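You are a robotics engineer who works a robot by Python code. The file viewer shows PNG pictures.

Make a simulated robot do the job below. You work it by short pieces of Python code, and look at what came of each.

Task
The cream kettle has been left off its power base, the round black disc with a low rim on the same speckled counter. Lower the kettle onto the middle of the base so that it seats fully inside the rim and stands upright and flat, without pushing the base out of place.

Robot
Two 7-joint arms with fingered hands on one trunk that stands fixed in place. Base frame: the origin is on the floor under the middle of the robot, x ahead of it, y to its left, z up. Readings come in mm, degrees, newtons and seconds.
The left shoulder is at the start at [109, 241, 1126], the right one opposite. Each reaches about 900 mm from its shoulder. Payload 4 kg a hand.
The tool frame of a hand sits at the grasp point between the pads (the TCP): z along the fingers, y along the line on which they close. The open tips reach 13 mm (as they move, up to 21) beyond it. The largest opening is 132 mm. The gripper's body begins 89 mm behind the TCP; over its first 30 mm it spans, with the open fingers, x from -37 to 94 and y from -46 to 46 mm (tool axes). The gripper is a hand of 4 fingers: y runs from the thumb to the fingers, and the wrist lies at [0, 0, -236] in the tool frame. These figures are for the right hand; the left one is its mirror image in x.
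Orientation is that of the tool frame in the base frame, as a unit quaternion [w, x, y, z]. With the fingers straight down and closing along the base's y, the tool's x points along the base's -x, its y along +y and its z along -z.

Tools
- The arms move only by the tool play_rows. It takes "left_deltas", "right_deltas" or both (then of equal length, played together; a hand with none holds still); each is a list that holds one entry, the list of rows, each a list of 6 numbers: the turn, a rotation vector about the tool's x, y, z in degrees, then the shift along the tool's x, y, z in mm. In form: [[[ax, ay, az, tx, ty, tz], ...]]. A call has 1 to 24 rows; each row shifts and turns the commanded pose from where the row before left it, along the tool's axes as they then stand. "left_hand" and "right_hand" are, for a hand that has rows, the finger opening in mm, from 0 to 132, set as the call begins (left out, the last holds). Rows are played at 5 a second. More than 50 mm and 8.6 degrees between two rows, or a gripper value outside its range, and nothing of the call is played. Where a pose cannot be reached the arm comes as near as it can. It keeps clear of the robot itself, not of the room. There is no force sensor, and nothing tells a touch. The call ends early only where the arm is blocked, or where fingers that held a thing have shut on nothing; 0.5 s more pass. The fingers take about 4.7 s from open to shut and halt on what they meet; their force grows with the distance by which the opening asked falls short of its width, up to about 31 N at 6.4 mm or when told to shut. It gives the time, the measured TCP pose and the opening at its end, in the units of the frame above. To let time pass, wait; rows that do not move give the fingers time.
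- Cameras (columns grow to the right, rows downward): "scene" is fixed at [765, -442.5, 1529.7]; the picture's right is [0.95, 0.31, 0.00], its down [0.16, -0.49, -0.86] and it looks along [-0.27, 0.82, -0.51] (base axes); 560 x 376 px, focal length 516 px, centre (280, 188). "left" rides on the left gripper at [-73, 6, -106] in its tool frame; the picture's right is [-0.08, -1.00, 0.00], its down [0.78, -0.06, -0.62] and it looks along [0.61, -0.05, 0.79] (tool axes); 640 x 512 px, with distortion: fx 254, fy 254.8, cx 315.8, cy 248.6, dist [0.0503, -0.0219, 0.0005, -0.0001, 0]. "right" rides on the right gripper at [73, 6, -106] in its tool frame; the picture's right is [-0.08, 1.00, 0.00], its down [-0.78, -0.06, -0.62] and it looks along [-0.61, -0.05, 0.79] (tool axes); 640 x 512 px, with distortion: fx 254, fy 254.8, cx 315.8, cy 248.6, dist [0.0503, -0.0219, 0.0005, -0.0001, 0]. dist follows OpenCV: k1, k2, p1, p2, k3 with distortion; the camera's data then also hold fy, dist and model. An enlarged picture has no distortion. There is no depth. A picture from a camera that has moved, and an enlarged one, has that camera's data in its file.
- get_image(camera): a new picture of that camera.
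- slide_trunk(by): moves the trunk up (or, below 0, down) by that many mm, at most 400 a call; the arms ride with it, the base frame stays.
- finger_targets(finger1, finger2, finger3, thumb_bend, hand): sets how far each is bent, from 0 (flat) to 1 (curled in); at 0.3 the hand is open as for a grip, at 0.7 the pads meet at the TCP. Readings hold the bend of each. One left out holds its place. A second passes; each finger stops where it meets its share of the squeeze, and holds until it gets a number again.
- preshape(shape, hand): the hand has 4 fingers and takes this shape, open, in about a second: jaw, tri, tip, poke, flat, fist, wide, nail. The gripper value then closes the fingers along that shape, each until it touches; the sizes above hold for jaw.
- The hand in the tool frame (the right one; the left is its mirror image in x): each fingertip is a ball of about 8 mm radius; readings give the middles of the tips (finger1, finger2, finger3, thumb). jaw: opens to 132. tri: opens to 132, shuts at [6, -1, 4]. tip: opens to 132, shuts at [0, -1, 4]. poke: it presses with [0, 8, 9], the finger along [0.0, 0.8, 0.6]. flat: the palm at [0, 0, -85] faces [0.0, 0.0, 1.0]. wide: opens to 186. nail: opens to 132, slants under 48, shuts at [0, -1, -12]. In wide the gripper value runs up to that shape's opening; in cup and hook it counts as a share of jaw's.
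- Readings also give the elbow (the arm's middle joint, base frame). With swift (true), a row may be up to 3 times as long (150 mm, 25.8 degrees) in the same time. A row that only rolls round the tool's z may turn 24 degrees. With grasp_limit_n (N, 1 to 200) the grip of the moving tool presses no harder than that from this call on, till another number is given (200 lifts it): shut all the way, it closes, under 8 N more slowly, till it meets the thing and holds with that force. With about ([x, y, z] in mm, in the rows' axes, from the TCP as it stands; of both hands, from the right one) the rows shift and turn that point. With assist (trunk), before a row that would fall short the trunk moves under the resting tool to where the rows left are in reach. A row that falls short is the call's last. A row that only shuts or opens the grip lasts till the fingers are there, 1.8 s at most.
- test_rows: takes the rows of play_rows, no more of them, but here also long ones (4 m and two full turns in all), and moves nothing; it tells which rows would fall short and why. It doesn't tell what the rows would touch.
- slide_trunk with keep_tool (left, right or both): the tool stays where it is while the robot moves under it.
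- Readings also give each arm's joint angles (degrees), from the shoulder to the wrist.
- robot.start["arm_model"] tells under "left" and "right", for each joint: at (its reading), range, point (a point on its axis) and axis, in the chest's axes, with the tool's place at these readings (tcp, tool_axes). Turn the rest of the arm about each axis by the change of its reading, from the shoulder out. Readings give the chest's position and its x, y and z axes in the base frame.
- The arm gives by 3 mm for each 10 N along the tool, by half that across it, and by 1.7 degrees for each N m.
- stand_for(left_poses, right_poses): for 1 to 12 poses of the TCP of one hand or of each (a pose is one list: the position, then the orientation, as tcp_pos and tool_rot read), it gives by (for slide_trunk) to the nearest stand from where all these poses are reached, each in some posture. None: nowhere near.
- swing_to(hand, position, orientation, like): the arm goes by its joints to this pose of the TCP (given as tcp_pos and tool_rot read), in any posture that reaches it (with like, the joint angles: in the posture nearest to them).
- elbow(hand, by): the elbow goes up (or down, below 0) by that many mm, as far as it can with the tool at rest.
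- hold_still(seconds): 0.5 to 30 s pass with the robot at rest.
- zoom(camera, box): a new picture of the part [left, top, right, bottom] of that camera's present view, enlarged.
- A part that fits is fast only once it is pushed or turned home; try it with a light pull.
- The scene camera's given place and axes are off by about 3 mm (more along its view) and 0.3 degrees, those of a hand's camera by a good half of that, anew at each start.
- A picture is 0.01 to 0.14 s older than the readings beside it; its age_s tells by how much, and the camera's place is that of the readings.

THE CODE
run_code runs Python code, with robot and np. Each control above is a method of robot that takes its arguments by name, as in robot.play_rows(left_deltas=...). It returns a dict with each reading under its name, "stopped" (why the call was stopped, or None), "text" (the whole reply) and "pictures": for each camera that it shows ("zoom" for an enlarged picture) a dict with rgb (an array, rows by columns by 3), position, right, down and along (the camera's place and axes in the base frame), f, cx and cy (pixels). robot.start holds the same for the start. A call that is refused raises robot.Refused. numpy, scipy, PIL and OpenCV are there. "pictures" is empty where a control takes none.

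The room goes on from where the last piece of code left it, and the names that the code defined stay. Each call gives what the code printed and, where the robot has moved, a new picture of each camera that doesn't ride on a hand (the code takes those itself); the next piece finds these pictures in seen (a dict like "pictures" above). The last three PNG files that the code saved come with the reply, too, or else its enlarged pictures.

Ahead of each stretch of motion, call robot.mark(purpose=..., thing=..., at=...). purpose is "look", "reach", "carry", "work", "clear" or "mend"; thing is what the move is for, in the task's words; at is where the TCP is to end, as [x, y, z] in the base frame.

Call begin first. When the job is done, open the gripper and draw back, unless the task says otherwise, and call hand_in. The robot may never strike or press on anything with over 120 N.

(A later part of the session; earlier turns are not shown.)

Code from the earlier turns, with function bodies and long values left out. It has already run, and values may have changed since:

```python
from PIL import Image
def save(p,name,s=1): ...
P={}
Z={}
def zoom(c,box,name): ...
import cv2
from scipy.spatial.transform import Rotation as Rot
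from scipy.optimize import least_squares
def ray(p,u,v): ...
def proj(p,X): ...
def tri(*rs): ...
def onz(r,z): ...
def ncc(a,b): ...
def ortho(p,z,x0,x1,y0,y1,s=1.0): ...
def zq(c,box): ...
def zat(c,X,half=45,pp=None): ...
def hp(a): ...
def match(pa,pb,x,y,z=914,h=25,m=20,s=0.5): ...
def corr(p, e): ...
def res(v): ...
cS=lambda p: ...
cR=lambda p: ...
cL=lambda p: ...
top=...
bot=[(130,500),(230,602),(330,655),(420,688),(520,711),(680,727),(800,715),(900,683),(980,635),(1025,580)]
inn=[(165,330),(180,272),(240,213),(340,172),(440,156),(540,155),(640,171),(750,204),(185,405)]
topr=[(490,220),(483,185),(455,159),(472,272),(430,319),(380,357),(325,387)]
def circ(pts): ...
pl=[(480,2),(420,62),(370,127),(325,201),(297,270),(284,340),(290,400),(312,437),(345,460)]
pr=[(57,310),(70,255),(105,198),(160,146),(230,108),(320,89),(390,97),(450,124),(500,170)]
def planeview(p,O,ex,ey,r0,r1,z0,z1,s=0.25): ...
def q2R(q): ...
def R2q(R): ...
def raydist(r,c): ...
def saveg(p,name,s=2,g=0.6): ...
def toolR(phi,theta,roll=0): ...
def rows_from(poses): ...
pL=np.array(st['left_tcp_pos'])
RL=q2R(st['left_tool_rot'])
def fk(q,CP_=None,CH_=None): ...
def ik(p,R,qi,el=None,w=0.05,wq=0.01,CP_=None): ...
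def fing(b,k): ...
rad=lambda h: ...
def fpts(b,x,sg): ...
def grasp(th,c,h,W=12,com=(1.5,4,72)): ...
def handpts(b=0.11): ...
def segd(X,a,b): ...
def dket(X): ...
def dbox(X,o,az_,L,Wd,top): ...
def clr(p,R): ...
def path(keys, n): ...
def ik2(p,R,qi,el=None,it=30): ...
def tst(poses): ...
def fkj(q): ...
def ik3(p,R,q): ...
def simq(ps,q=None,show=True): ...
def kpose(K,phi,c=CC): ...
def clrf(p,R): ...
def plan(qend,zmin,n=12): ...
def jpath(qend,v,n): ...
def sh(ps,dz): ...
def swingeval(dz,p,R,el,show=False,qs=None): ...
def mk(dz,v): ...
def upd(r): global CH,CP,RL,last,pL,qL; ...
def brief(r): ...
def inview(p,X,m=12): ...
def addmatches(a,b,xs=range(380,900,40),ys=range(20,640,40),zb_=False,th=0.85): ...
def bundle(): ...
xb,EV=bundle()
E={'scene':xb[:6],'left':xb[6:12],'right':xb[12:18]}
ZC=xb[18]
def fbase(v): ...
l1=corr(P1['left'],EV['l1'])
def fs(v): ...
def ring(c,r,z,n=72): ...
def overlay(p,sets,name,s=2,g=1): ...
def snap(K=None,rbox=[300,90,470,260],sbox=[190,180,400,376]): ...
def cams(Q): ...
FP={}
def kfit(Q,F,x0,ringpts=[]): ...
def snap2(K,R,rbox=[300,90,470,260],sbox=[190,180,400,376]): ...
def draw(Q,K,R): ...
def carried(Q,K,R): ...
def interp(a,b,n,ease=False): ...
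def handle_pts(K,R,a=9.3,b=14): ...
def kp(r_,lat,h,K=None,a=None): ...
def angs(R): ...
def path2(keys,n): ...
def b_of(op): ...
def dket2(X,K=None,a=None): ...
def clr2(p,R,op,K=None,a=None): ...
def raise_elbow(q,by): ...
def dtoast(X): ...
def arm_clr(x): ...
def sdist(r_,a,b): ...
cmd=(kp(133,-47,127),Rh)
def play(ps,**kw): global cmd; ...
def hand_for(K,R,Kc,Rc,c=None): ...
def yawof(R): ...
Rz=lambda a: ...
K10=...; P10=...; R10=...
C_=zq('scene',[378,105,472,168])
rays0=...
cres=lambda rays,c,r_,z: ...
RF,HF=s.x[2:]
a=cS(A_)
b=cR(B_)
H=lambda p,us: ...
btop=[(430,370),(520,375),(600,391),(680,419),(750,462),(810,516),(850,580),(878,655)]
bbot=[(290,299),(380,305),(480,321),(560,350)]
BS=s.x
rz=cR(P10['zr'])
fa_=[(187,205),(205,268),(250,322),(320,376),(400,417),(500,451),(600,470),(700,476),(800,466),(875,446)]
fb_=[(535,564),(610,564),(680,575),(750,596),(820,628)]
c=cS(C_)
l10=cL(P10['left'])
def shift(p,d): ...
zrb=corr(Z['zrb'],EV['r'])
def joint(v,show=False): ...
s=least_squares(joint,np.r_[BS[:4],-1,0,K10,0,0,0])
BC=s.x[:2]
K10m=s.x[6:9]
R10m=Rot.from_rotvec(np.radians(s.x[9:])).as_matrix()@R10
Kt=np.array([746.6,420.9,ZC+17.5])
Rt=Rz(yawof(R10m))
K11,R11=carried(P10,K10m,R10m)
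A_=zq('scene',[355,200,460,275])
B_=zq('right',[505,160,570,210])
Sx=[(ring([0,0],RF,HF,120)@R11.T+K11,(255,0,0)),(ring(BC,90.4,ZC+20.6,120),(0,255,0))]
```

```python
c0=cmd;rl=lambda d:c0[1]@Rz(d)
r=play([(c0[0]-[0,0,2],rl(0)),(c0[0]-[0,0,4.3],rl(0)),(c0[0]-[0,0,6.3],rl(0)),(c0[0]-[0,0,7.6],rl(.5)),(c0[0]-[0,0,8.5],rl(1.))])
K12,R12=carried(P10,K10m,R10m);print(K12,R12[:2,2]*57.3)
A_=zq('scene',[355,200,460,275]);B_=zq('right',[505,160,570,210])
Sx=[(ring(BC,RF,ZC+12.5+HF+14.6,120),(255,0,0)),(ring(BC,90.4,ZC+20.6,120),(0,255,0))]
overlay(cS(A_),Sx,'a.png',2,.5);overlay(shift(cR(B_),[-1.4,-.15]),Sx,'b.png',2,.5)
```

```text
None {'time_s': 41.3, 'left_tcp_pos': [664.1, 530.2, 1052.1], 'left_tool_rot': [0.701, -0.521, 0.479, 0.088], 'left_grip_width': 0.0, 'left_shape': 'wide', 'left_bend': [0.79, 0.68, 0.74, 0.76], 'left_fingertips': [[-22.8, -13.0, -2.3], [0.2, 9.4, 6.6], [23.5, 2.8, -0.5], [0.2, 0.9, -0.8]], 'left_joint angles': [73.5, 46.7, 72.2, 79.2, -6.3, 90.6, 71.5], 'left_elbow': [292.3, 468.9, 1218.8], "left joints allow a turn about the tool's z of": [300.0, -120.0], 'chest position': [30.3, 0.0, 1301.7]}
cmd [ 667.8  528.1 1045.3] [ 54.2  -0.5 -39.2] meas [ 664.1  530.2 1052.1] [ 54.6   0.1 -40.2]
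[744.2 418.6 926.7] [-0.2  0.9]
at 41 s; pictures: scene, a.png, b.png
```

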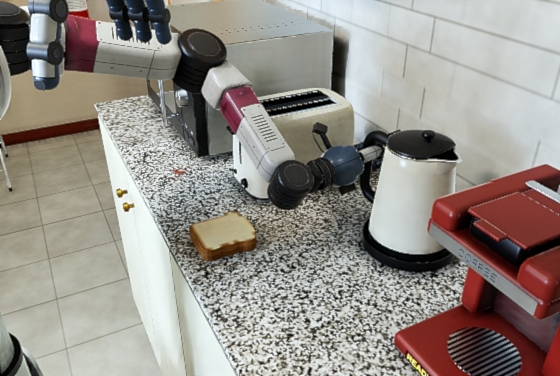

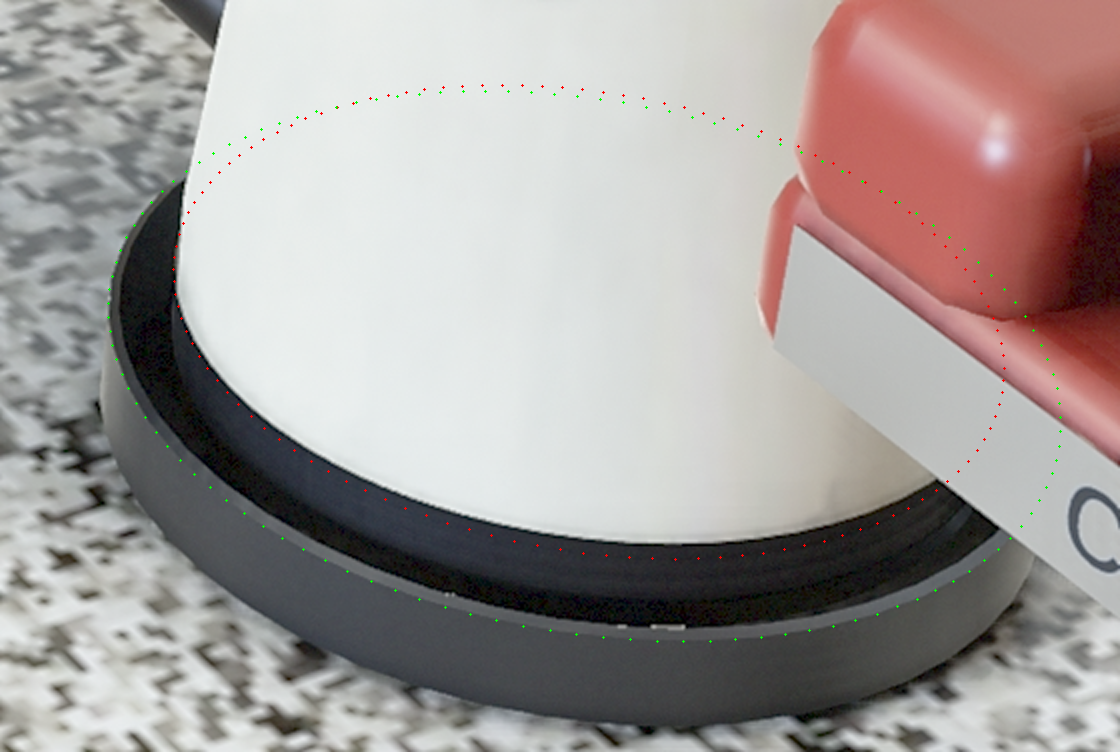

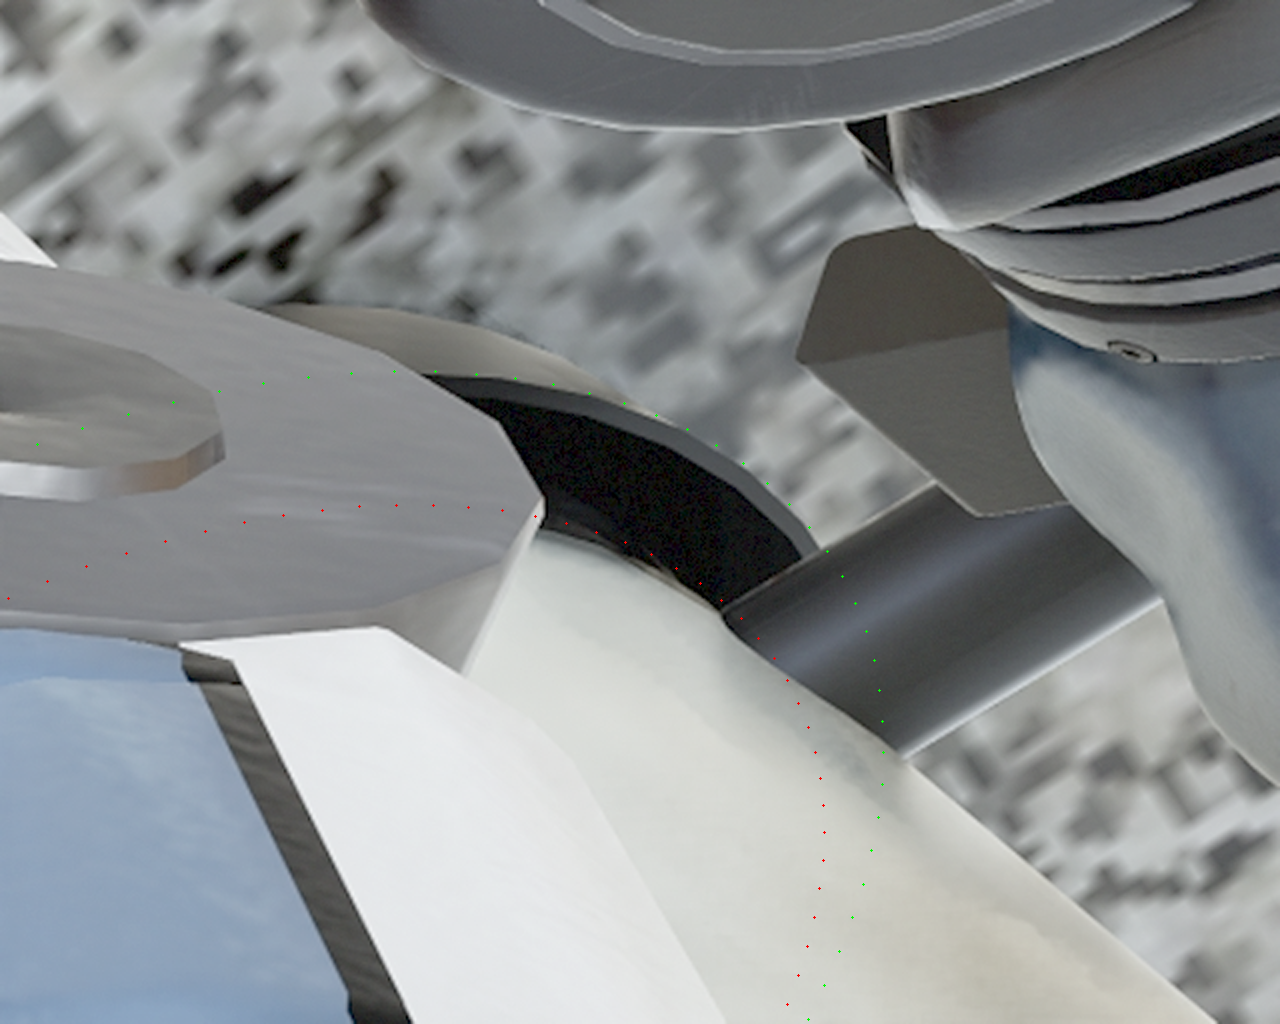

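```python
C_=zq('scene',[375,120,469,183]);D_=zq('right',[540,215,630,290]);L_=robot.get_image(camera='left')['pictures']['left']
Kn=np.r_[BC,ZC+14];Rn=Rz(yawof(R12))
Sx=[(ring(BC,60.5,Kn[2]+196),(0,255,0)),(np.array([FP[k] for k in('hN','hF','knob','lidN','lidF')])@Rn.T+Kn,(255,0,255))]
overlay(cS(C_),Sx,'a.png',2,.7);overlay(shift(cR(D_),[-1.4,-.15]),Sx,'b.png',2,.7);overlay(cL(L_),Sx,'c.png',2,.7)
```

```text
at 41 s; pictures: a.png, b.png, c.png
```

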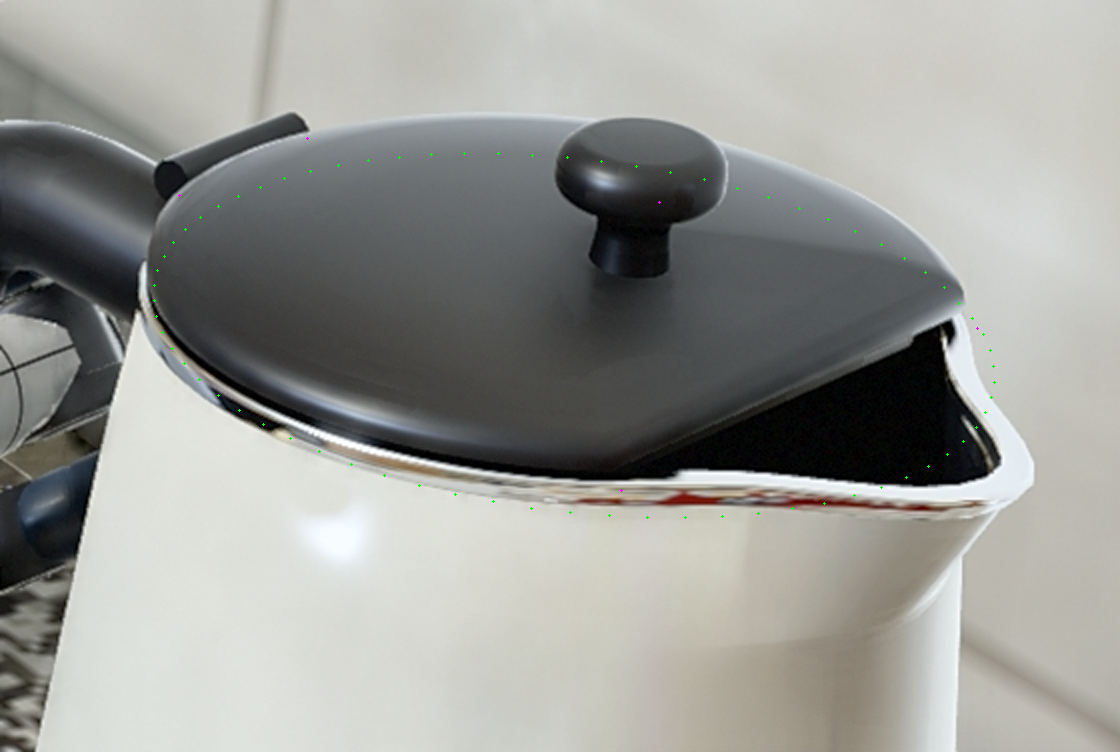

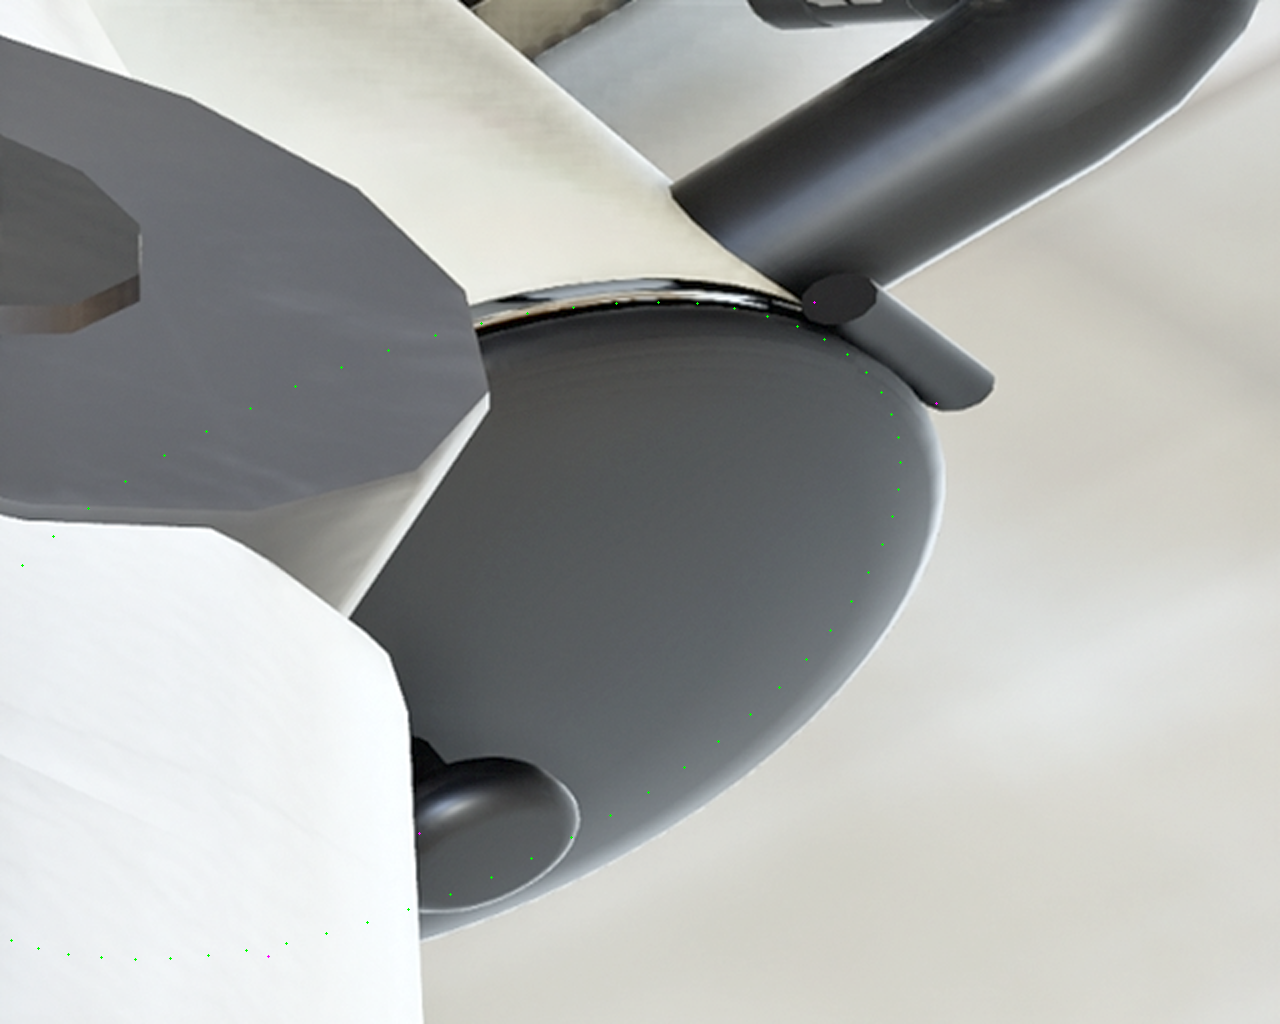

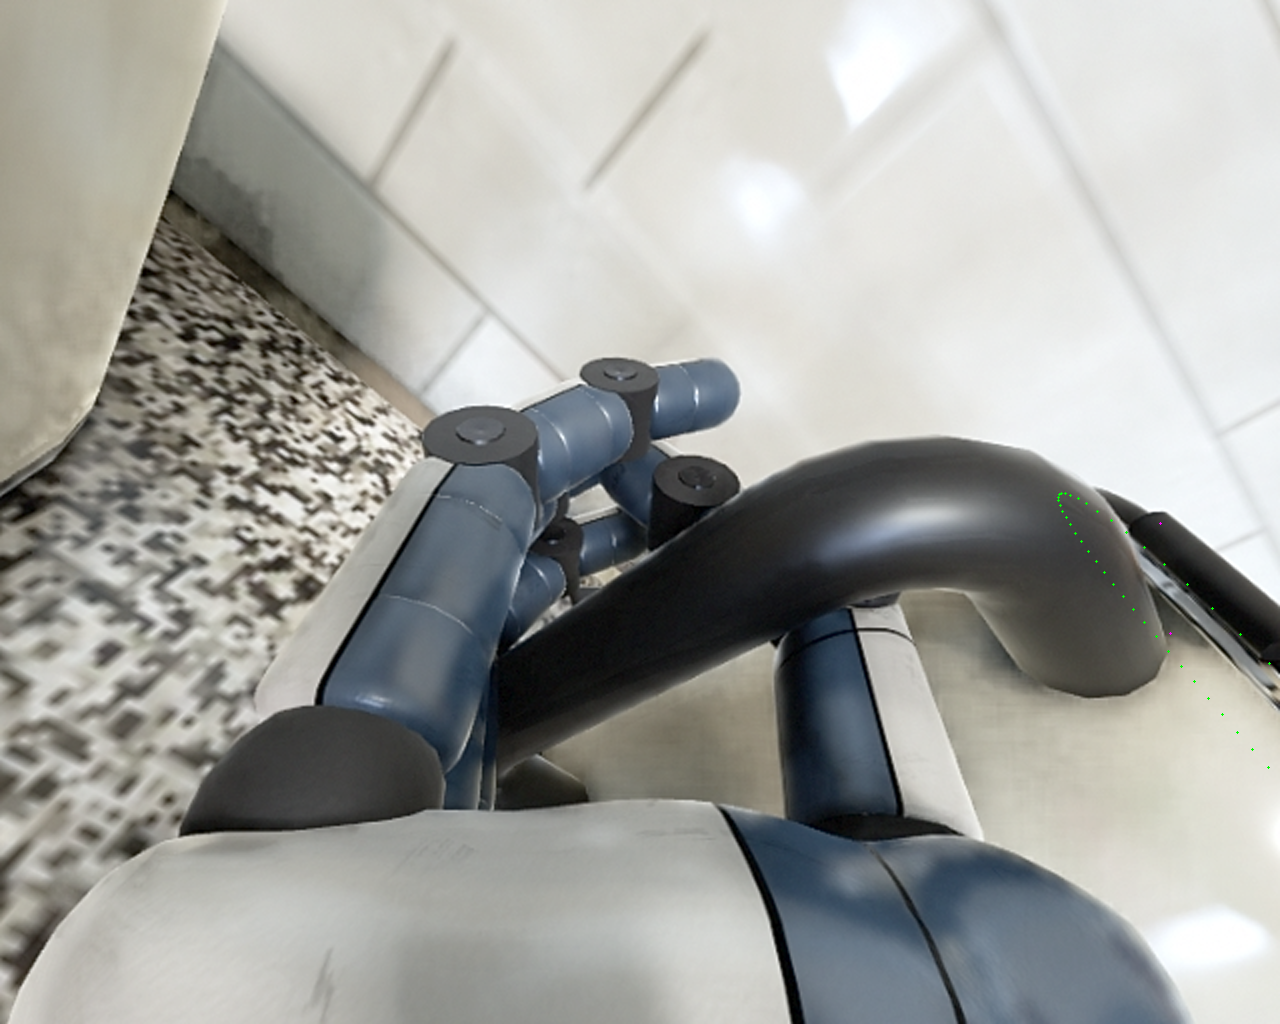

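```python
AK=37.4+yawof(R12);hk=np.array([np.cos(np.radians(AK)),np.sin(np.radians(AK)),0]);c0=cmd
off=np.array([-2.5,1.5,5.])
pe=c0[0]+2.7*hk-[0,0,8.5];Re=toolR(54.2,0,-39)
fz=Re[:,2];RET=path2([(0,pe,54.2,0,-39),(.12,pe-10*fz,54.2,0,-39),(.55,pe-85*fz,54.2,0,-39),(1,pe-150*fz+[10,-22,55],42,12,-30)],12)
robot.mark(purpose='clear',thing='cream kettle',at=[float(x) for x in RET[-1][0]])
OP=[(c0[0],c0[1]@Rz(.6)),(c0[0],c0[1]@Rz(1.)),(c0[0],c0[1]@Rz(1.))];OP+=interp(OP[-1],(pe,Re),14)[1:]+[(pe,Re)]
print(tst([cmd]+OP[::4]+RET));print([clr2(p+off,R,90,Kn,AK) for p,R in RET],[(arm_clr(x),round(x[0][5])) for x in simq(RET,qL,show=False)])
r=play(OP,left_hand=88)
A_=zq('scene',[355,200,460,275]);C_=zq('scene',[375,120,469,183]);L_=robot.get_image(camera='left')['pictures']['left']
overlay(cS(A_),[(ring(BC,RF,ZC+12.5+HF+14.6,120),(255,0,0)),(ring(BC,90.4,ZC+20.6,120),(0,255,0))],'a.png',2,.5);overlay(cS(C_),Sx,'b.png',2,.7);overlay(cL(L_),Sx,'c.png',2,.7)
print(clr2(pL,RL,88,Kn,AK),(pL-Kn)@hk,pL[2]-Kn[2])
```

```text
every row is in reach
[[11, 5, 248, 58, 62], [15, 8, 247, 59, 62], [14, 8, 245, 61, 62], [15, 8, 244, 62, 62], [17, 8, 242, 64, 62], [18, 8, 240, 67, 62], [20, 14, 237, 71, 62], [23, 25, 234, 75, 63], [27, 35, 234, 80, 69], [33, 46, 235, 86, 81], [40, 60, 234, 92, 96], [49, 75, 236, 98, 112], [60, 85, 233, 105, 128]] [(28, 90), (30, 91), (33, 93), (37, 95), (42, 98), (47, 101), (53, 103), (57, 106), (62, 107), (70, 108), (80, 107), (93, 106), (109, 104)]
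None {'time_s': 45.5, 'left_tcp_pos': [664.9, 530.9, 1039.0], 'left_tool_rot': [0.703, -0.512, 0.484, 0.097], 'left_grip_width': 87.4, 'left_shape': 'wide', 'left_bend': [0.44, 0.43, 0.43, 0.43], 'left_fingertips': [[-23.2, 51.9, 5.2], [-0.4, 52.0, 4.4], [22.9, 52.4, 4.2], [-0.4, -53.8, 4.9]], 'left_joint angles': [72.5, 45.9, 71.2, 77.4, -6.8, 90.2, 71.9], 'left_elbow': [294.4, 470.6, 1214.5], "left joints allow a turn about the tool's z of": [300.0, -120.0], 'chest position': [30.3, -0.1, 1301.7]}
cmd [ 665.5  529.6 1036.8] [ 54.2  -0.  -39. ] meas [ 664.9  530.9 1039. ] [ 54.5  -0.4 -38.8]
[8, 5, 246, 60, 59] 128.76190414959385 113.29468102101168
at 46 s; pictures: scene, a.png, b.png, c.png
```

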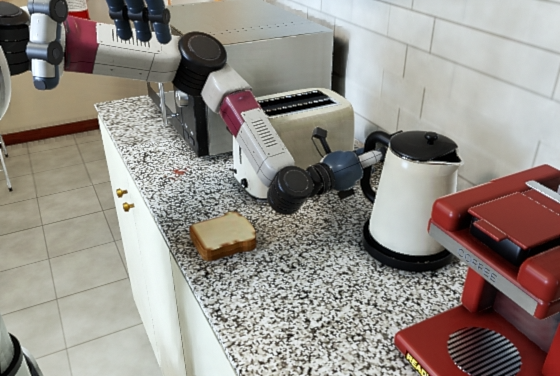

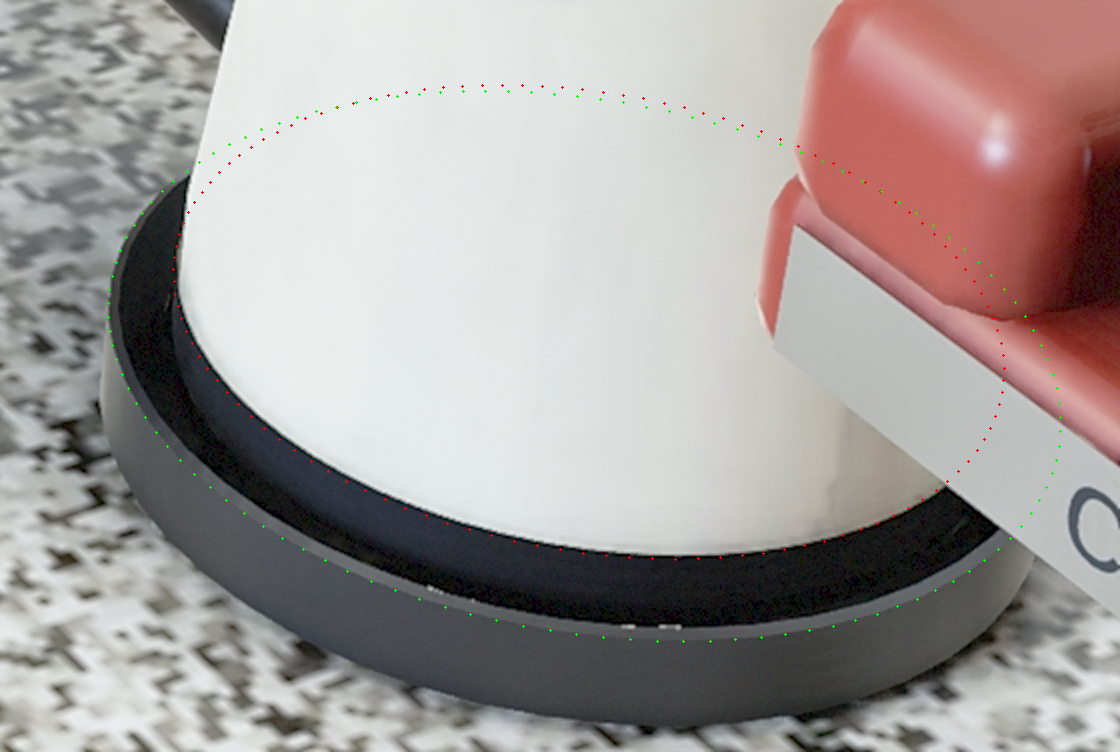

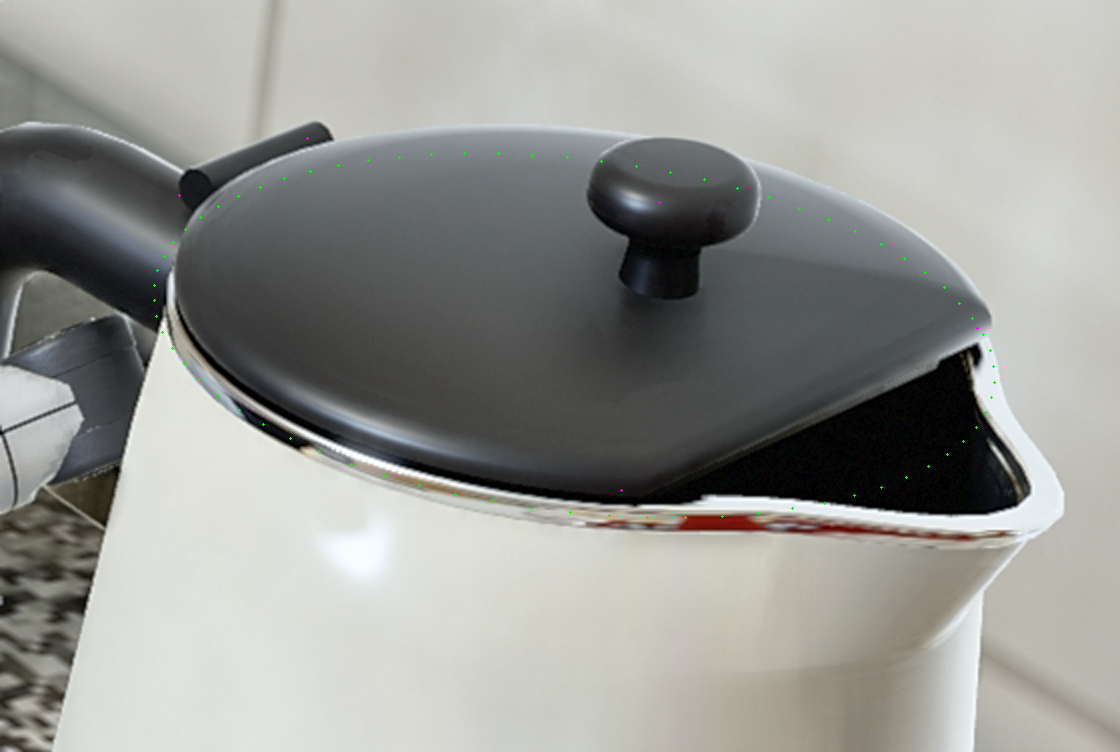

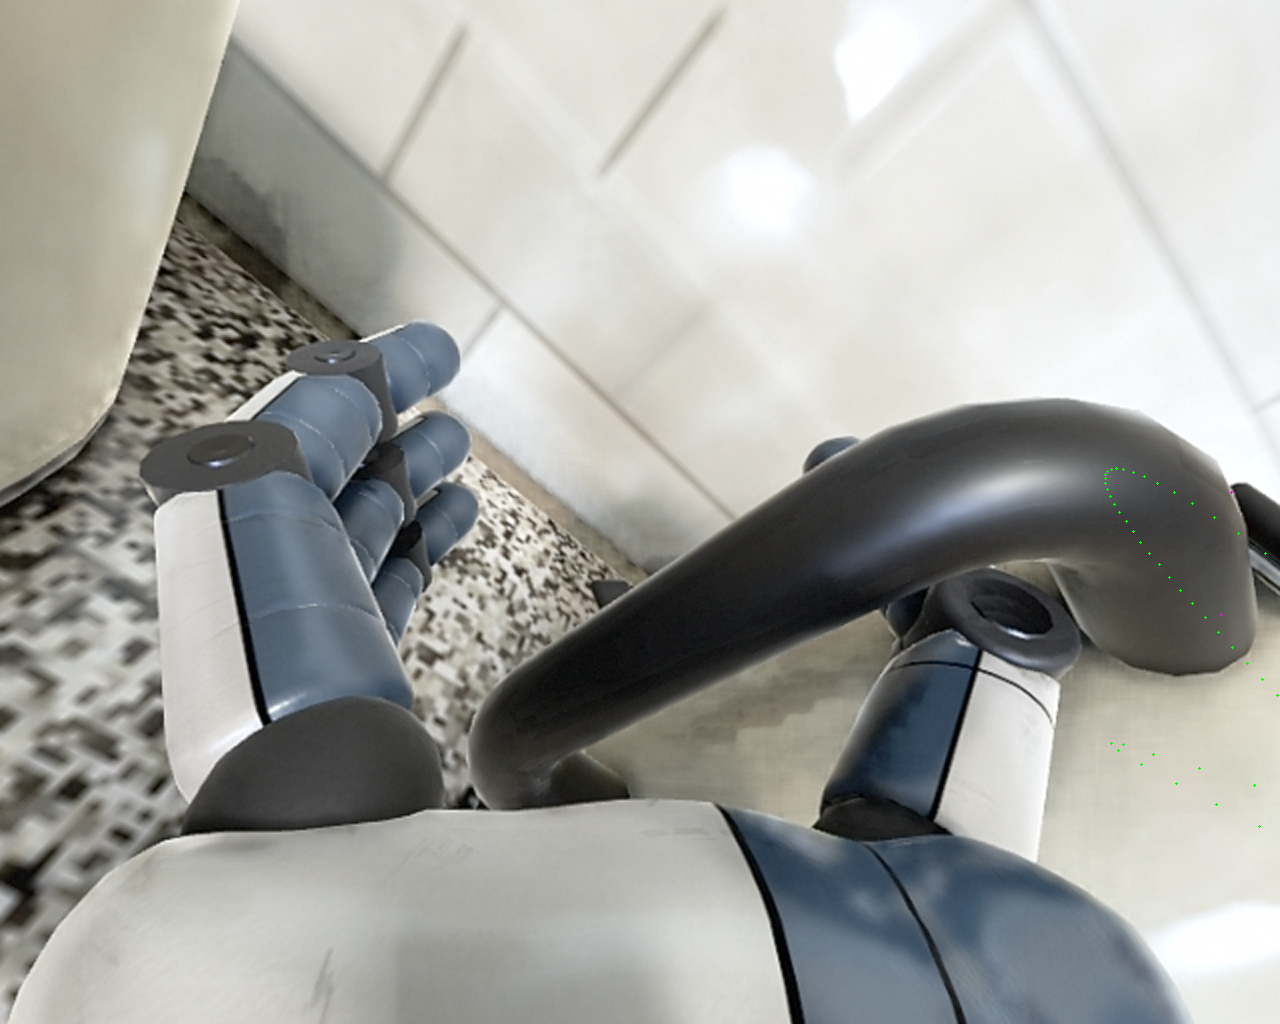

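```python
off=pL-cmd[0];Kn=np.array([747.5,420.5,ZC+13]);cc=[clr2(p+off,R,88,Kn,AK) for p,R in RET];print(cc)
if np.min(cc)>=4:
    r=play(RET[1:])
    A_=zq('scene',[355,200,460,275]);C_=zq('scene',[375,120,469,183]);L_=robot.get_image(camera='left')['pictures']['left']
    saveg(A_,'a.png',2,.5);saveg(C_,'b.png',2,.7);saveg(L_,'c.png',2,.6)
```

```text
[[10, 6, 246, 60, 59], [14, 8, 245, 61, 59], [13, 9, 244, 63, 59], [14, 10, 242, 65, 59], [16, 10, 240, 67, 59], [17, 9, 238, 69, 59], [19, 15, 235, 73, 59], [22, 24, 233, 77, 60], [26, 35, 233, 82, 66], [32, 46, 233, 88, 78], [39, 60, 233, 94, 94], [48, 74, 234, 100, 109], [59, 83, 232, 107, 126]]
None {'time_s': 48.4, 'left_tcp_pos': [585.3, 387.9, 1094.5], 'left_tool_rot': [0.629, -0.457, 0.625, 0.068], 'left_grip_width': 87.4, 'left_shape': 'wide', 'left_bend': [0.44, 0.43, 0.43, 0.43], 'left_fingertips': [[-23.2, 51.9, 5.2], [-0.4, 52.0, 4.4], [22.9, 52.4, 4.2], [-0.4, -53.8, 4.9]], 'left_joint angles': [82.3, 52.1, 70.5, 116.8, 2.0, 105.0, 54.8], 'left_elbow': [279.2, 495.1, 1258.4], "left joints allow a turn about the tool's z of": [300.0, -160.0], 'chest position': [30.3, -0.1, 1301.7]}
cmd [ 587.8  385.9 1091.8] [ 42.  12. -30.] meas [ 585.3  387.9 1094.5] [ 42.3  11.5 -30. ]
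at 48 s; pictures: scene, a.png, b.png, c.png
```

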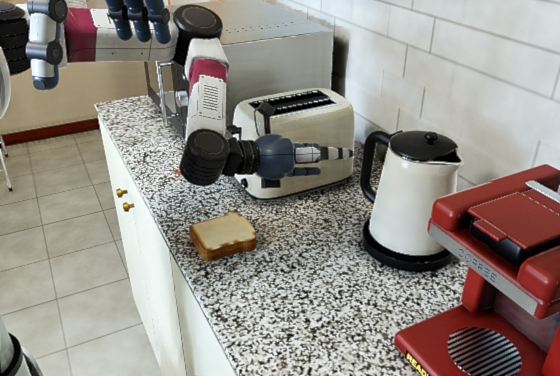

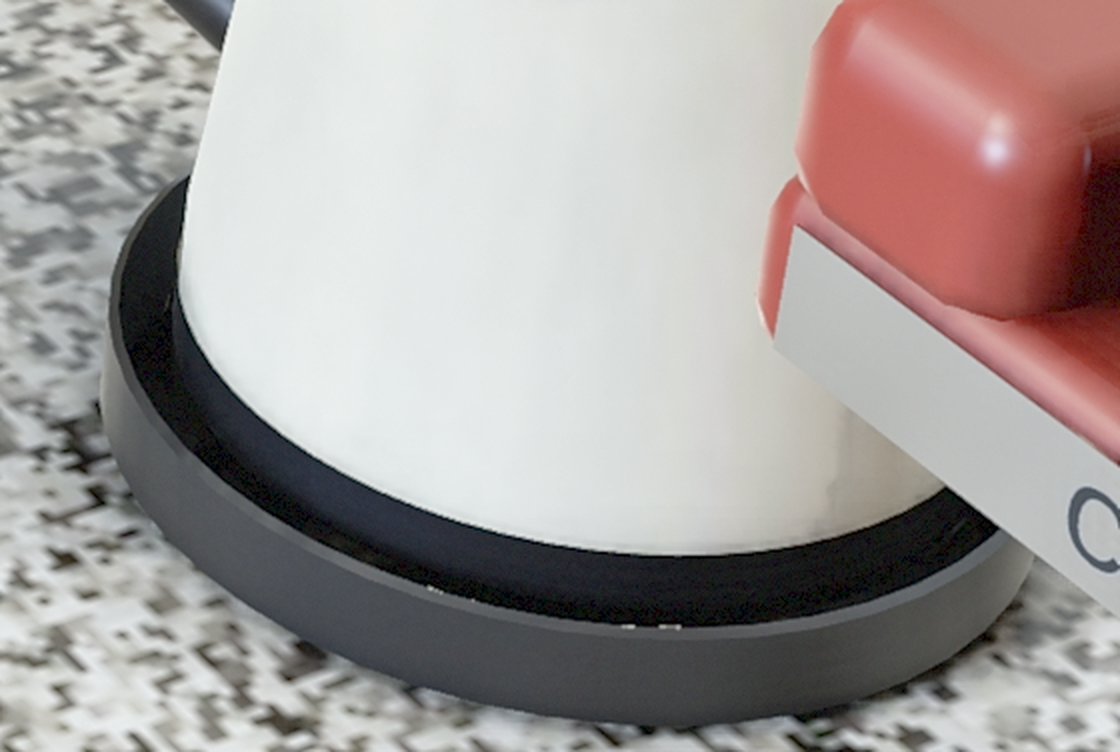

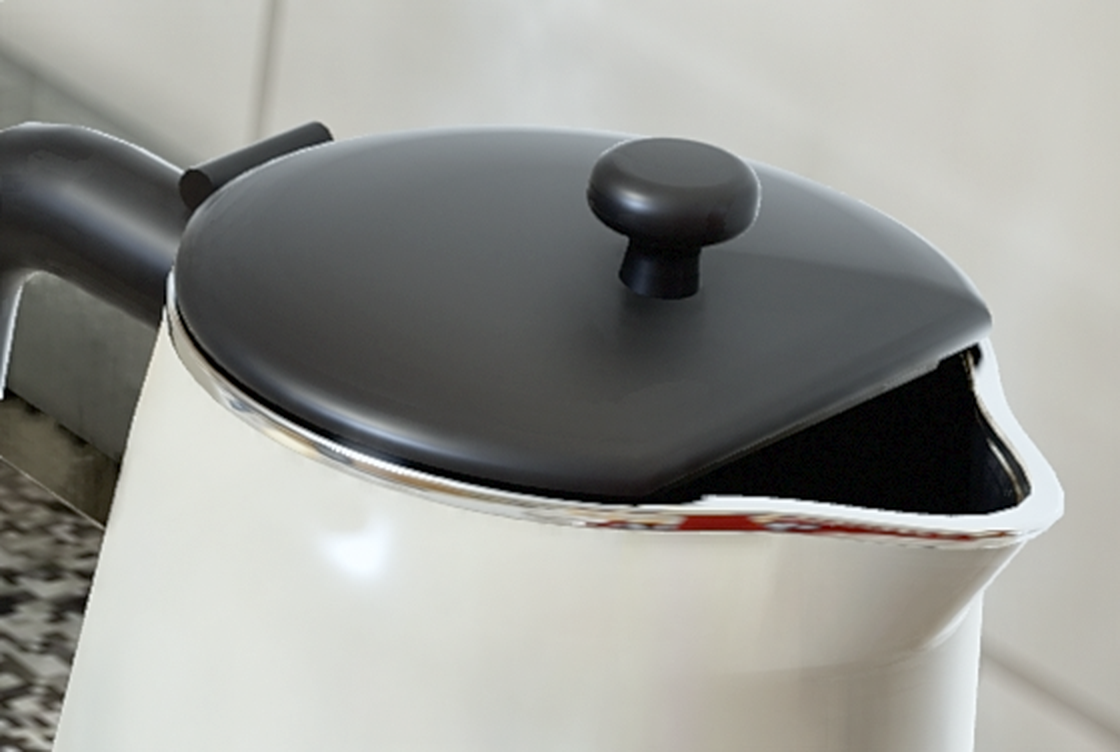

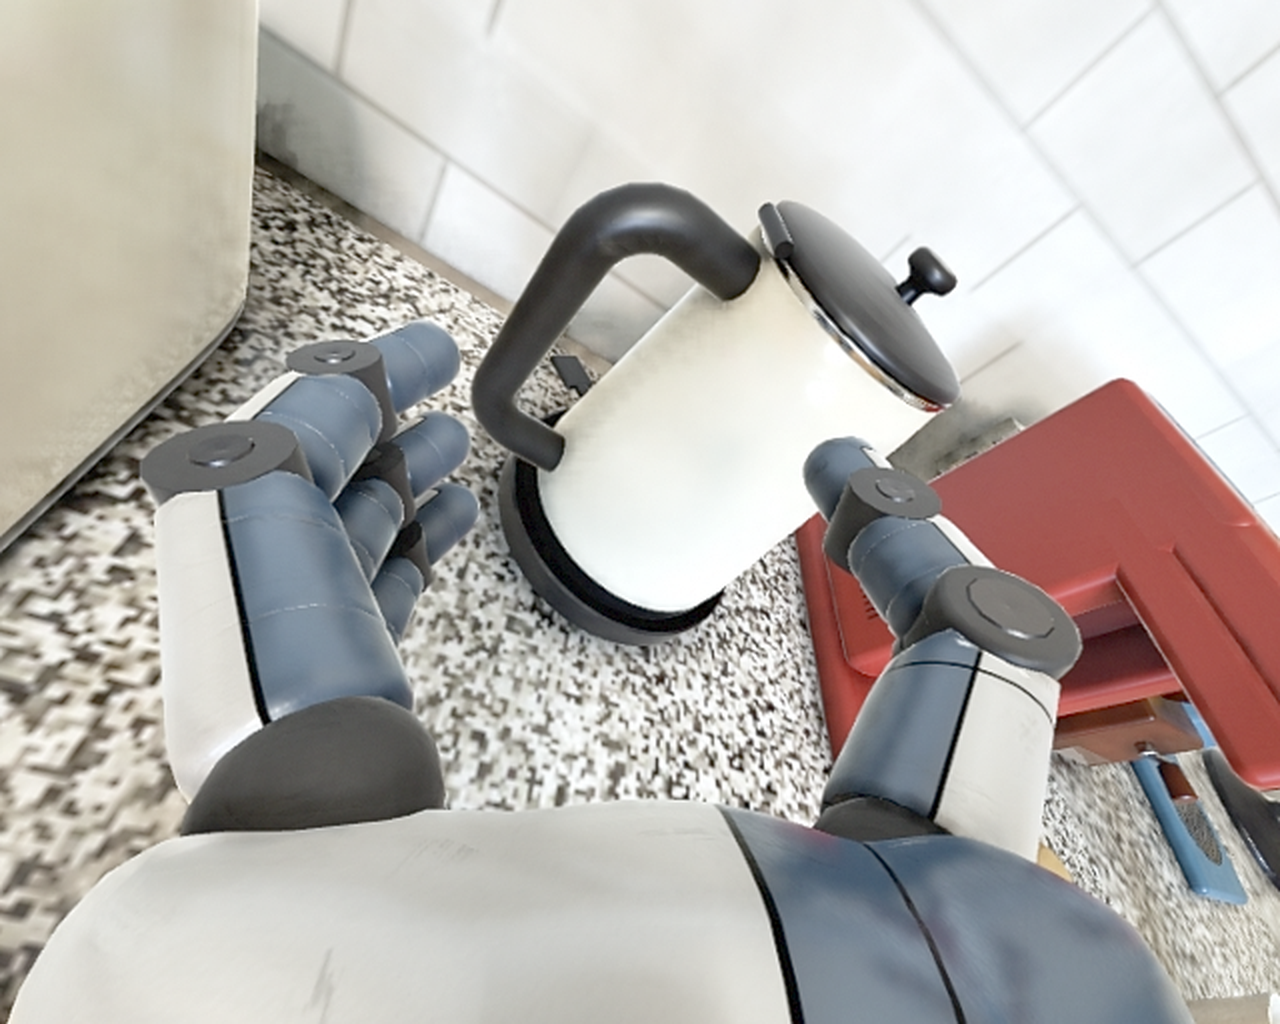

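```python
Lz=zq('left',[235,165,385,335]);lf_=cL(L_);c=cS(C_)
Rn=Rz(yawof(R12));Kc=np.r_[BC,ZC+12.5];dd=[]
for k,rs_ in {'hN':[ray(c,195/2,190/2),ray(lf_,784/2,250/2)],'hF':[ray(c,318/2,139/2),ray(lf_,767/2,210/2)],'knob':[ray(c,673/2,193/2),ray(lf_,932/2,271/2)]}.items():
    X,e=tri(*rs_);dd.append(X-(Rn@FP[k]+Kc));print(k,dd[-1],e)
print('top offset',np.mean(dd,0))
overlay(cL(Lz),[(ring(BC,RF,ZC+12.5+HF+14.6,120),(255,0,0)),(ring(BC,90.4,ZC+20.6,120),(0,255,0))],'a.png',2,.5)
now=robot.get_image(camera='scene')['pictures']['scene']
Image.fromarray(np.vstack([P['scene']['rgb'],now['rgb']]).astype(np.uint8)).resize((840,1128)).save('b.png')
overlay(cS(zq('scene',[345,120,480,280])),[],'c.png',2,.8)
```

```text
hN [ 2.5 -4.   4.6] [0.0, 0.0]
hF [ 1.7 -3.   3. ] [0.0, 0.0]
knob [ 1.7 -2.5  4.6] [0.2, 0.2]
top offset [ 2.  -3.1  4.1]
at 48 s; pictures: a.png, b.png, c.png
```

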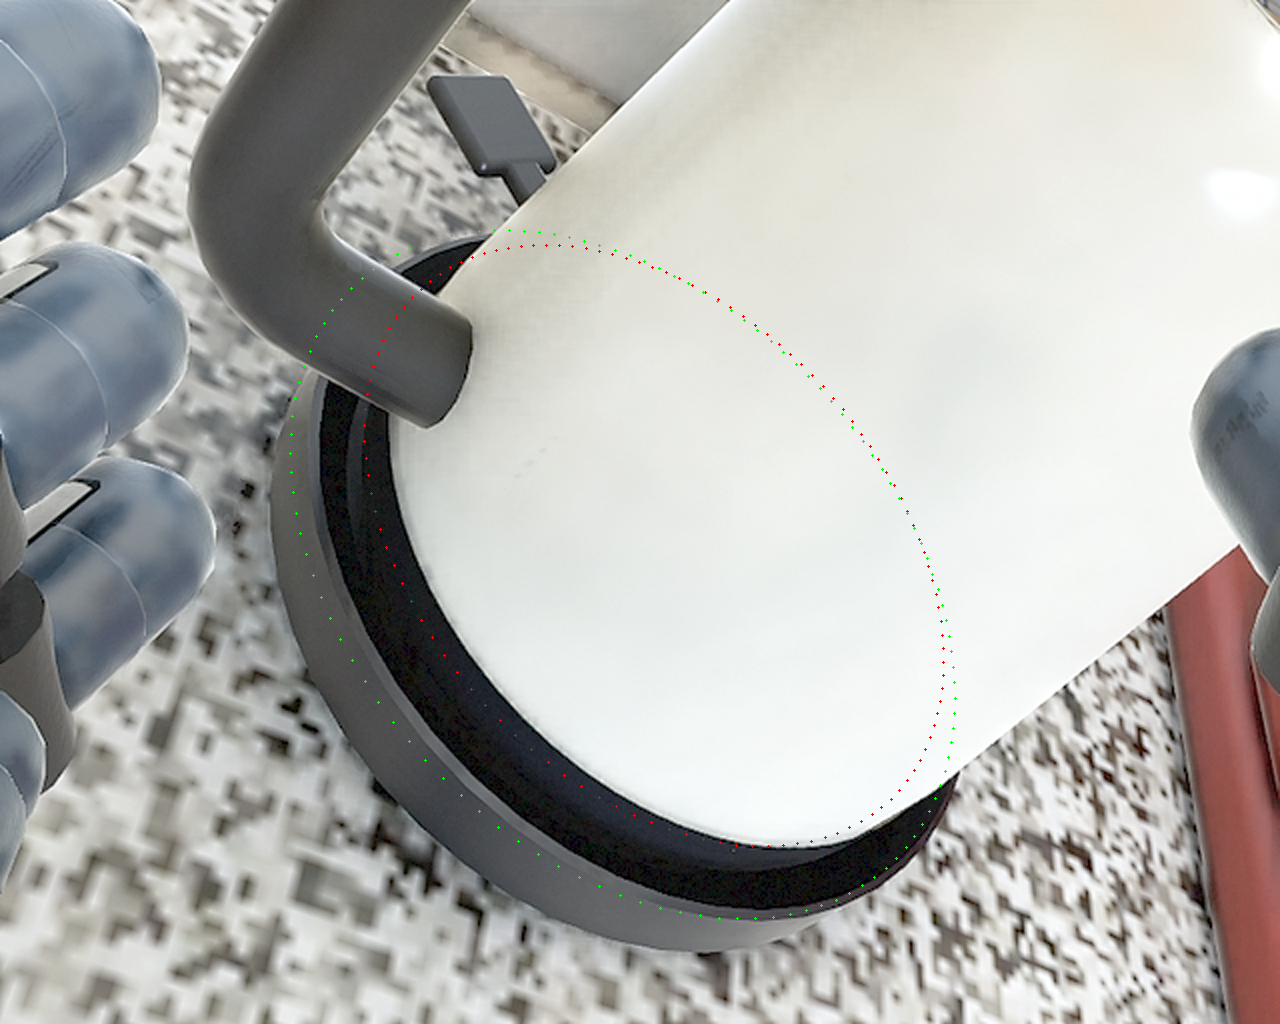

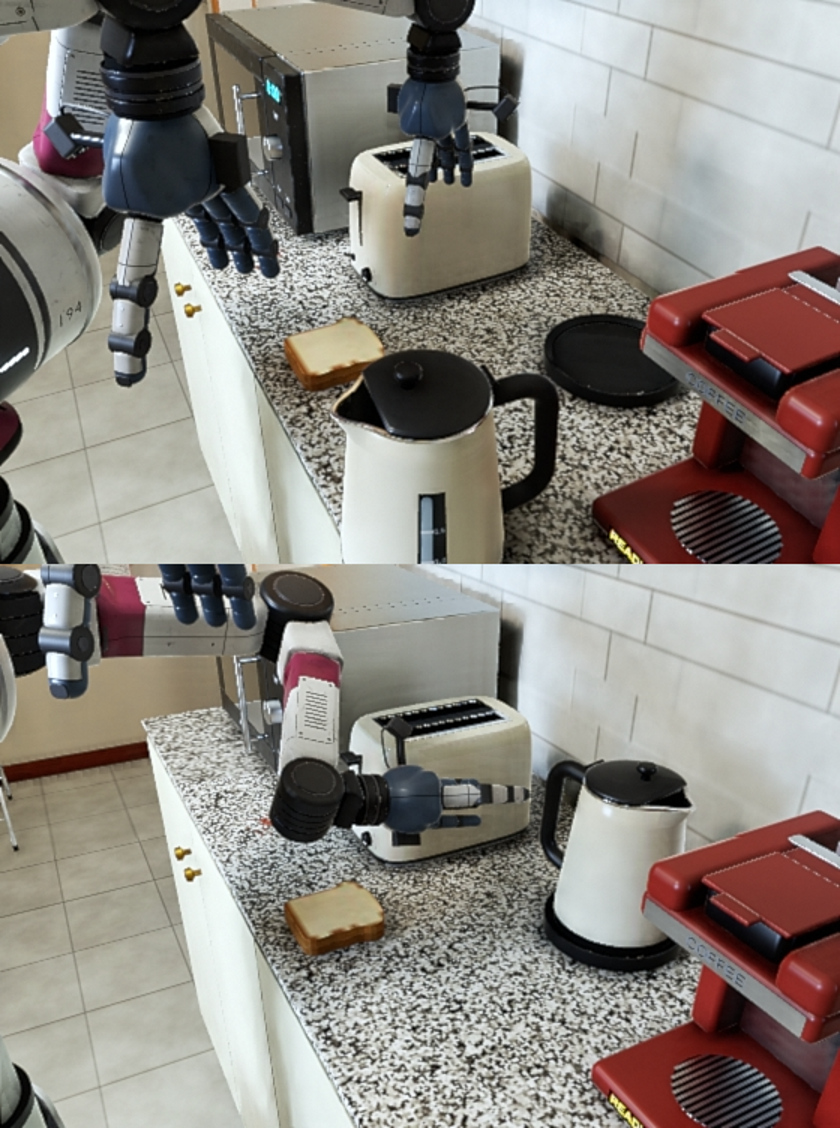

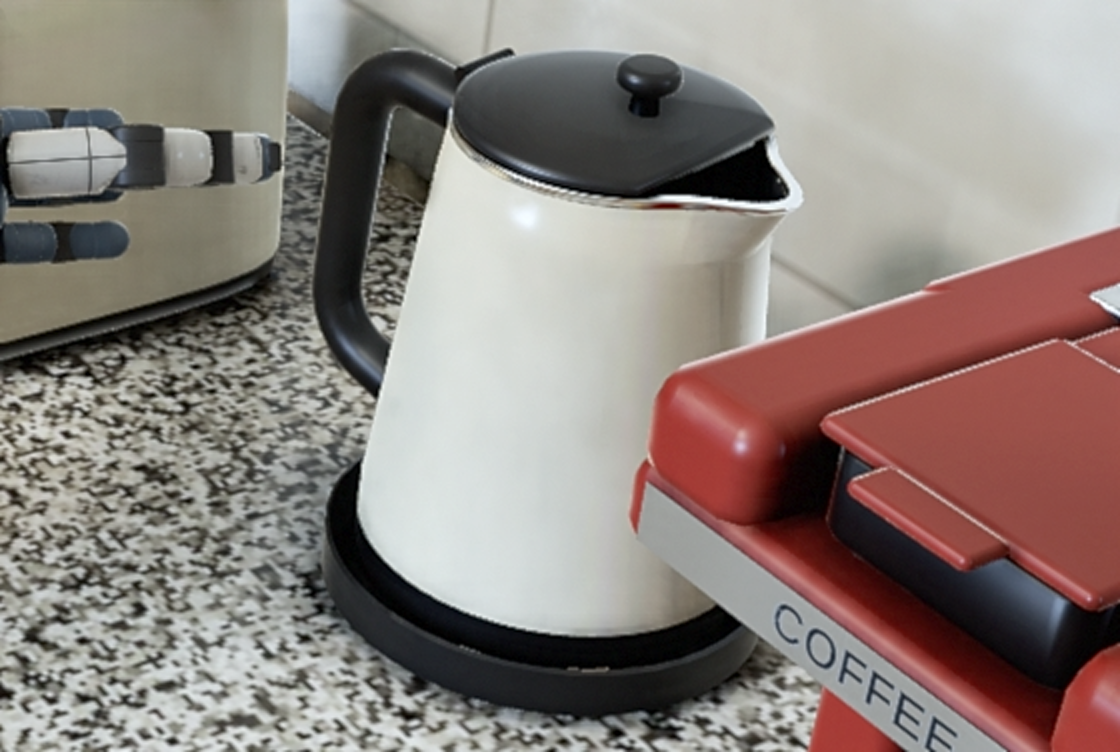

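```python
Ltop=[(312,400),(310,470),(324,560),(362,660),(420,742),(500,818),(600,880),(700,913),(780,919),(860,898),(920,853),(955,800),(440,247),(480,236)]
Lbot=[(272,500),(281,590),(318,690),(385,790),(470,868),(560,920),(650,947),(720,951)]
Lwh=[(389,440),(400,510),(432,595),(490,682),(560,752),(640,807),(720,840),(790,848),(850,835)]
Swh=[(180,300),(205,362),(260,420),(340,472),(440,516),(550,544),(680,556),(800,545),(880,521),(940,491)]
Lf={'hN':(784,250),'hF':(767,210),'knob':(932,271)};Sf={'hN':(195,190),'hF':(318,139),'knob':(673,193)}
a=cS(A_)
def fin(v):
    bc,Rb,hb,e,K,rv,rw_=v[:2],v[2],v[3],v[4:10],v[10:13],v[13:16],v[16]
    R=Rot.from_rotvec(np.radians(rv)).as_matrix()@Rn;lz=corr(Lz,E['left']+e);l_=corr(L_,E['left']+e)
    loc=lambda rs_:[(R.T@(oo-K),R.T@d) for oo,d in rs_]
    o=[cres(H(a,top)+H(lz,Ltop),bc,Rb,ZC+hb)/.6,cres(H(a,bot)+H(lz,Lbot),bc,Rb,ZC)/.8,cres(loc(H(a,Swh)+H(lz,Lwh)),[0,0],rw_,v[17])/.4,e/[.2,.2,.2,2,2,2],[(v[17]-17.4)/1.5]]
    for k in Lf:
        for oo,d in H(l_,[Lf[k]])+H(c,[Sf[k]]):o.append(np.cross(R@FP[k]+K-oo,d))
    return np.concatenate(o)
s=least_squares(fin,np.r_[BC,90.4,20.6,np.zeros(6),Kc,0,0,0,78.5,17.4])
with np.printoptions(precision=2):print(s.x,s.fun.std(),'\noffset from base',s.x[10:12]-s.x[:2],'foot height',s.x[12]-ZC,'tilt',s.x[13:15])
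g=lambda p:cv2.cvtColor(np.asarray(p['rgb']).astype(np.uint8),cv2.COLOR_RGB2GRAY).astype(np.float32)
Rm=cv2.matchTemplate(g(A_)[140:270,30:72],g(Z['zb'])[150:260,40:62],cv2.TM_CCOEFF_NORMED);print('base edge shift px',np.array(cv2.minMaxLoc(Rm)[3])-10)
```

```text
[746.48 421.47  90.83  19.83   0.01  -0.3    0.09  -2.77  -0.95  -0.98
 746.68 420.75 926.34  -0.1    0.46   0.69  78.69  15.85] 0.7113636057795021 
offset from base [ 0.2  -0.72] foot height 14.635003377923795 tilt [-0.1   0.46]
base edge shift px [0 0]
at 48 s; pictures: none, as the robot has not moved
```

Request:
hand_in()

```text
Handed in.
```

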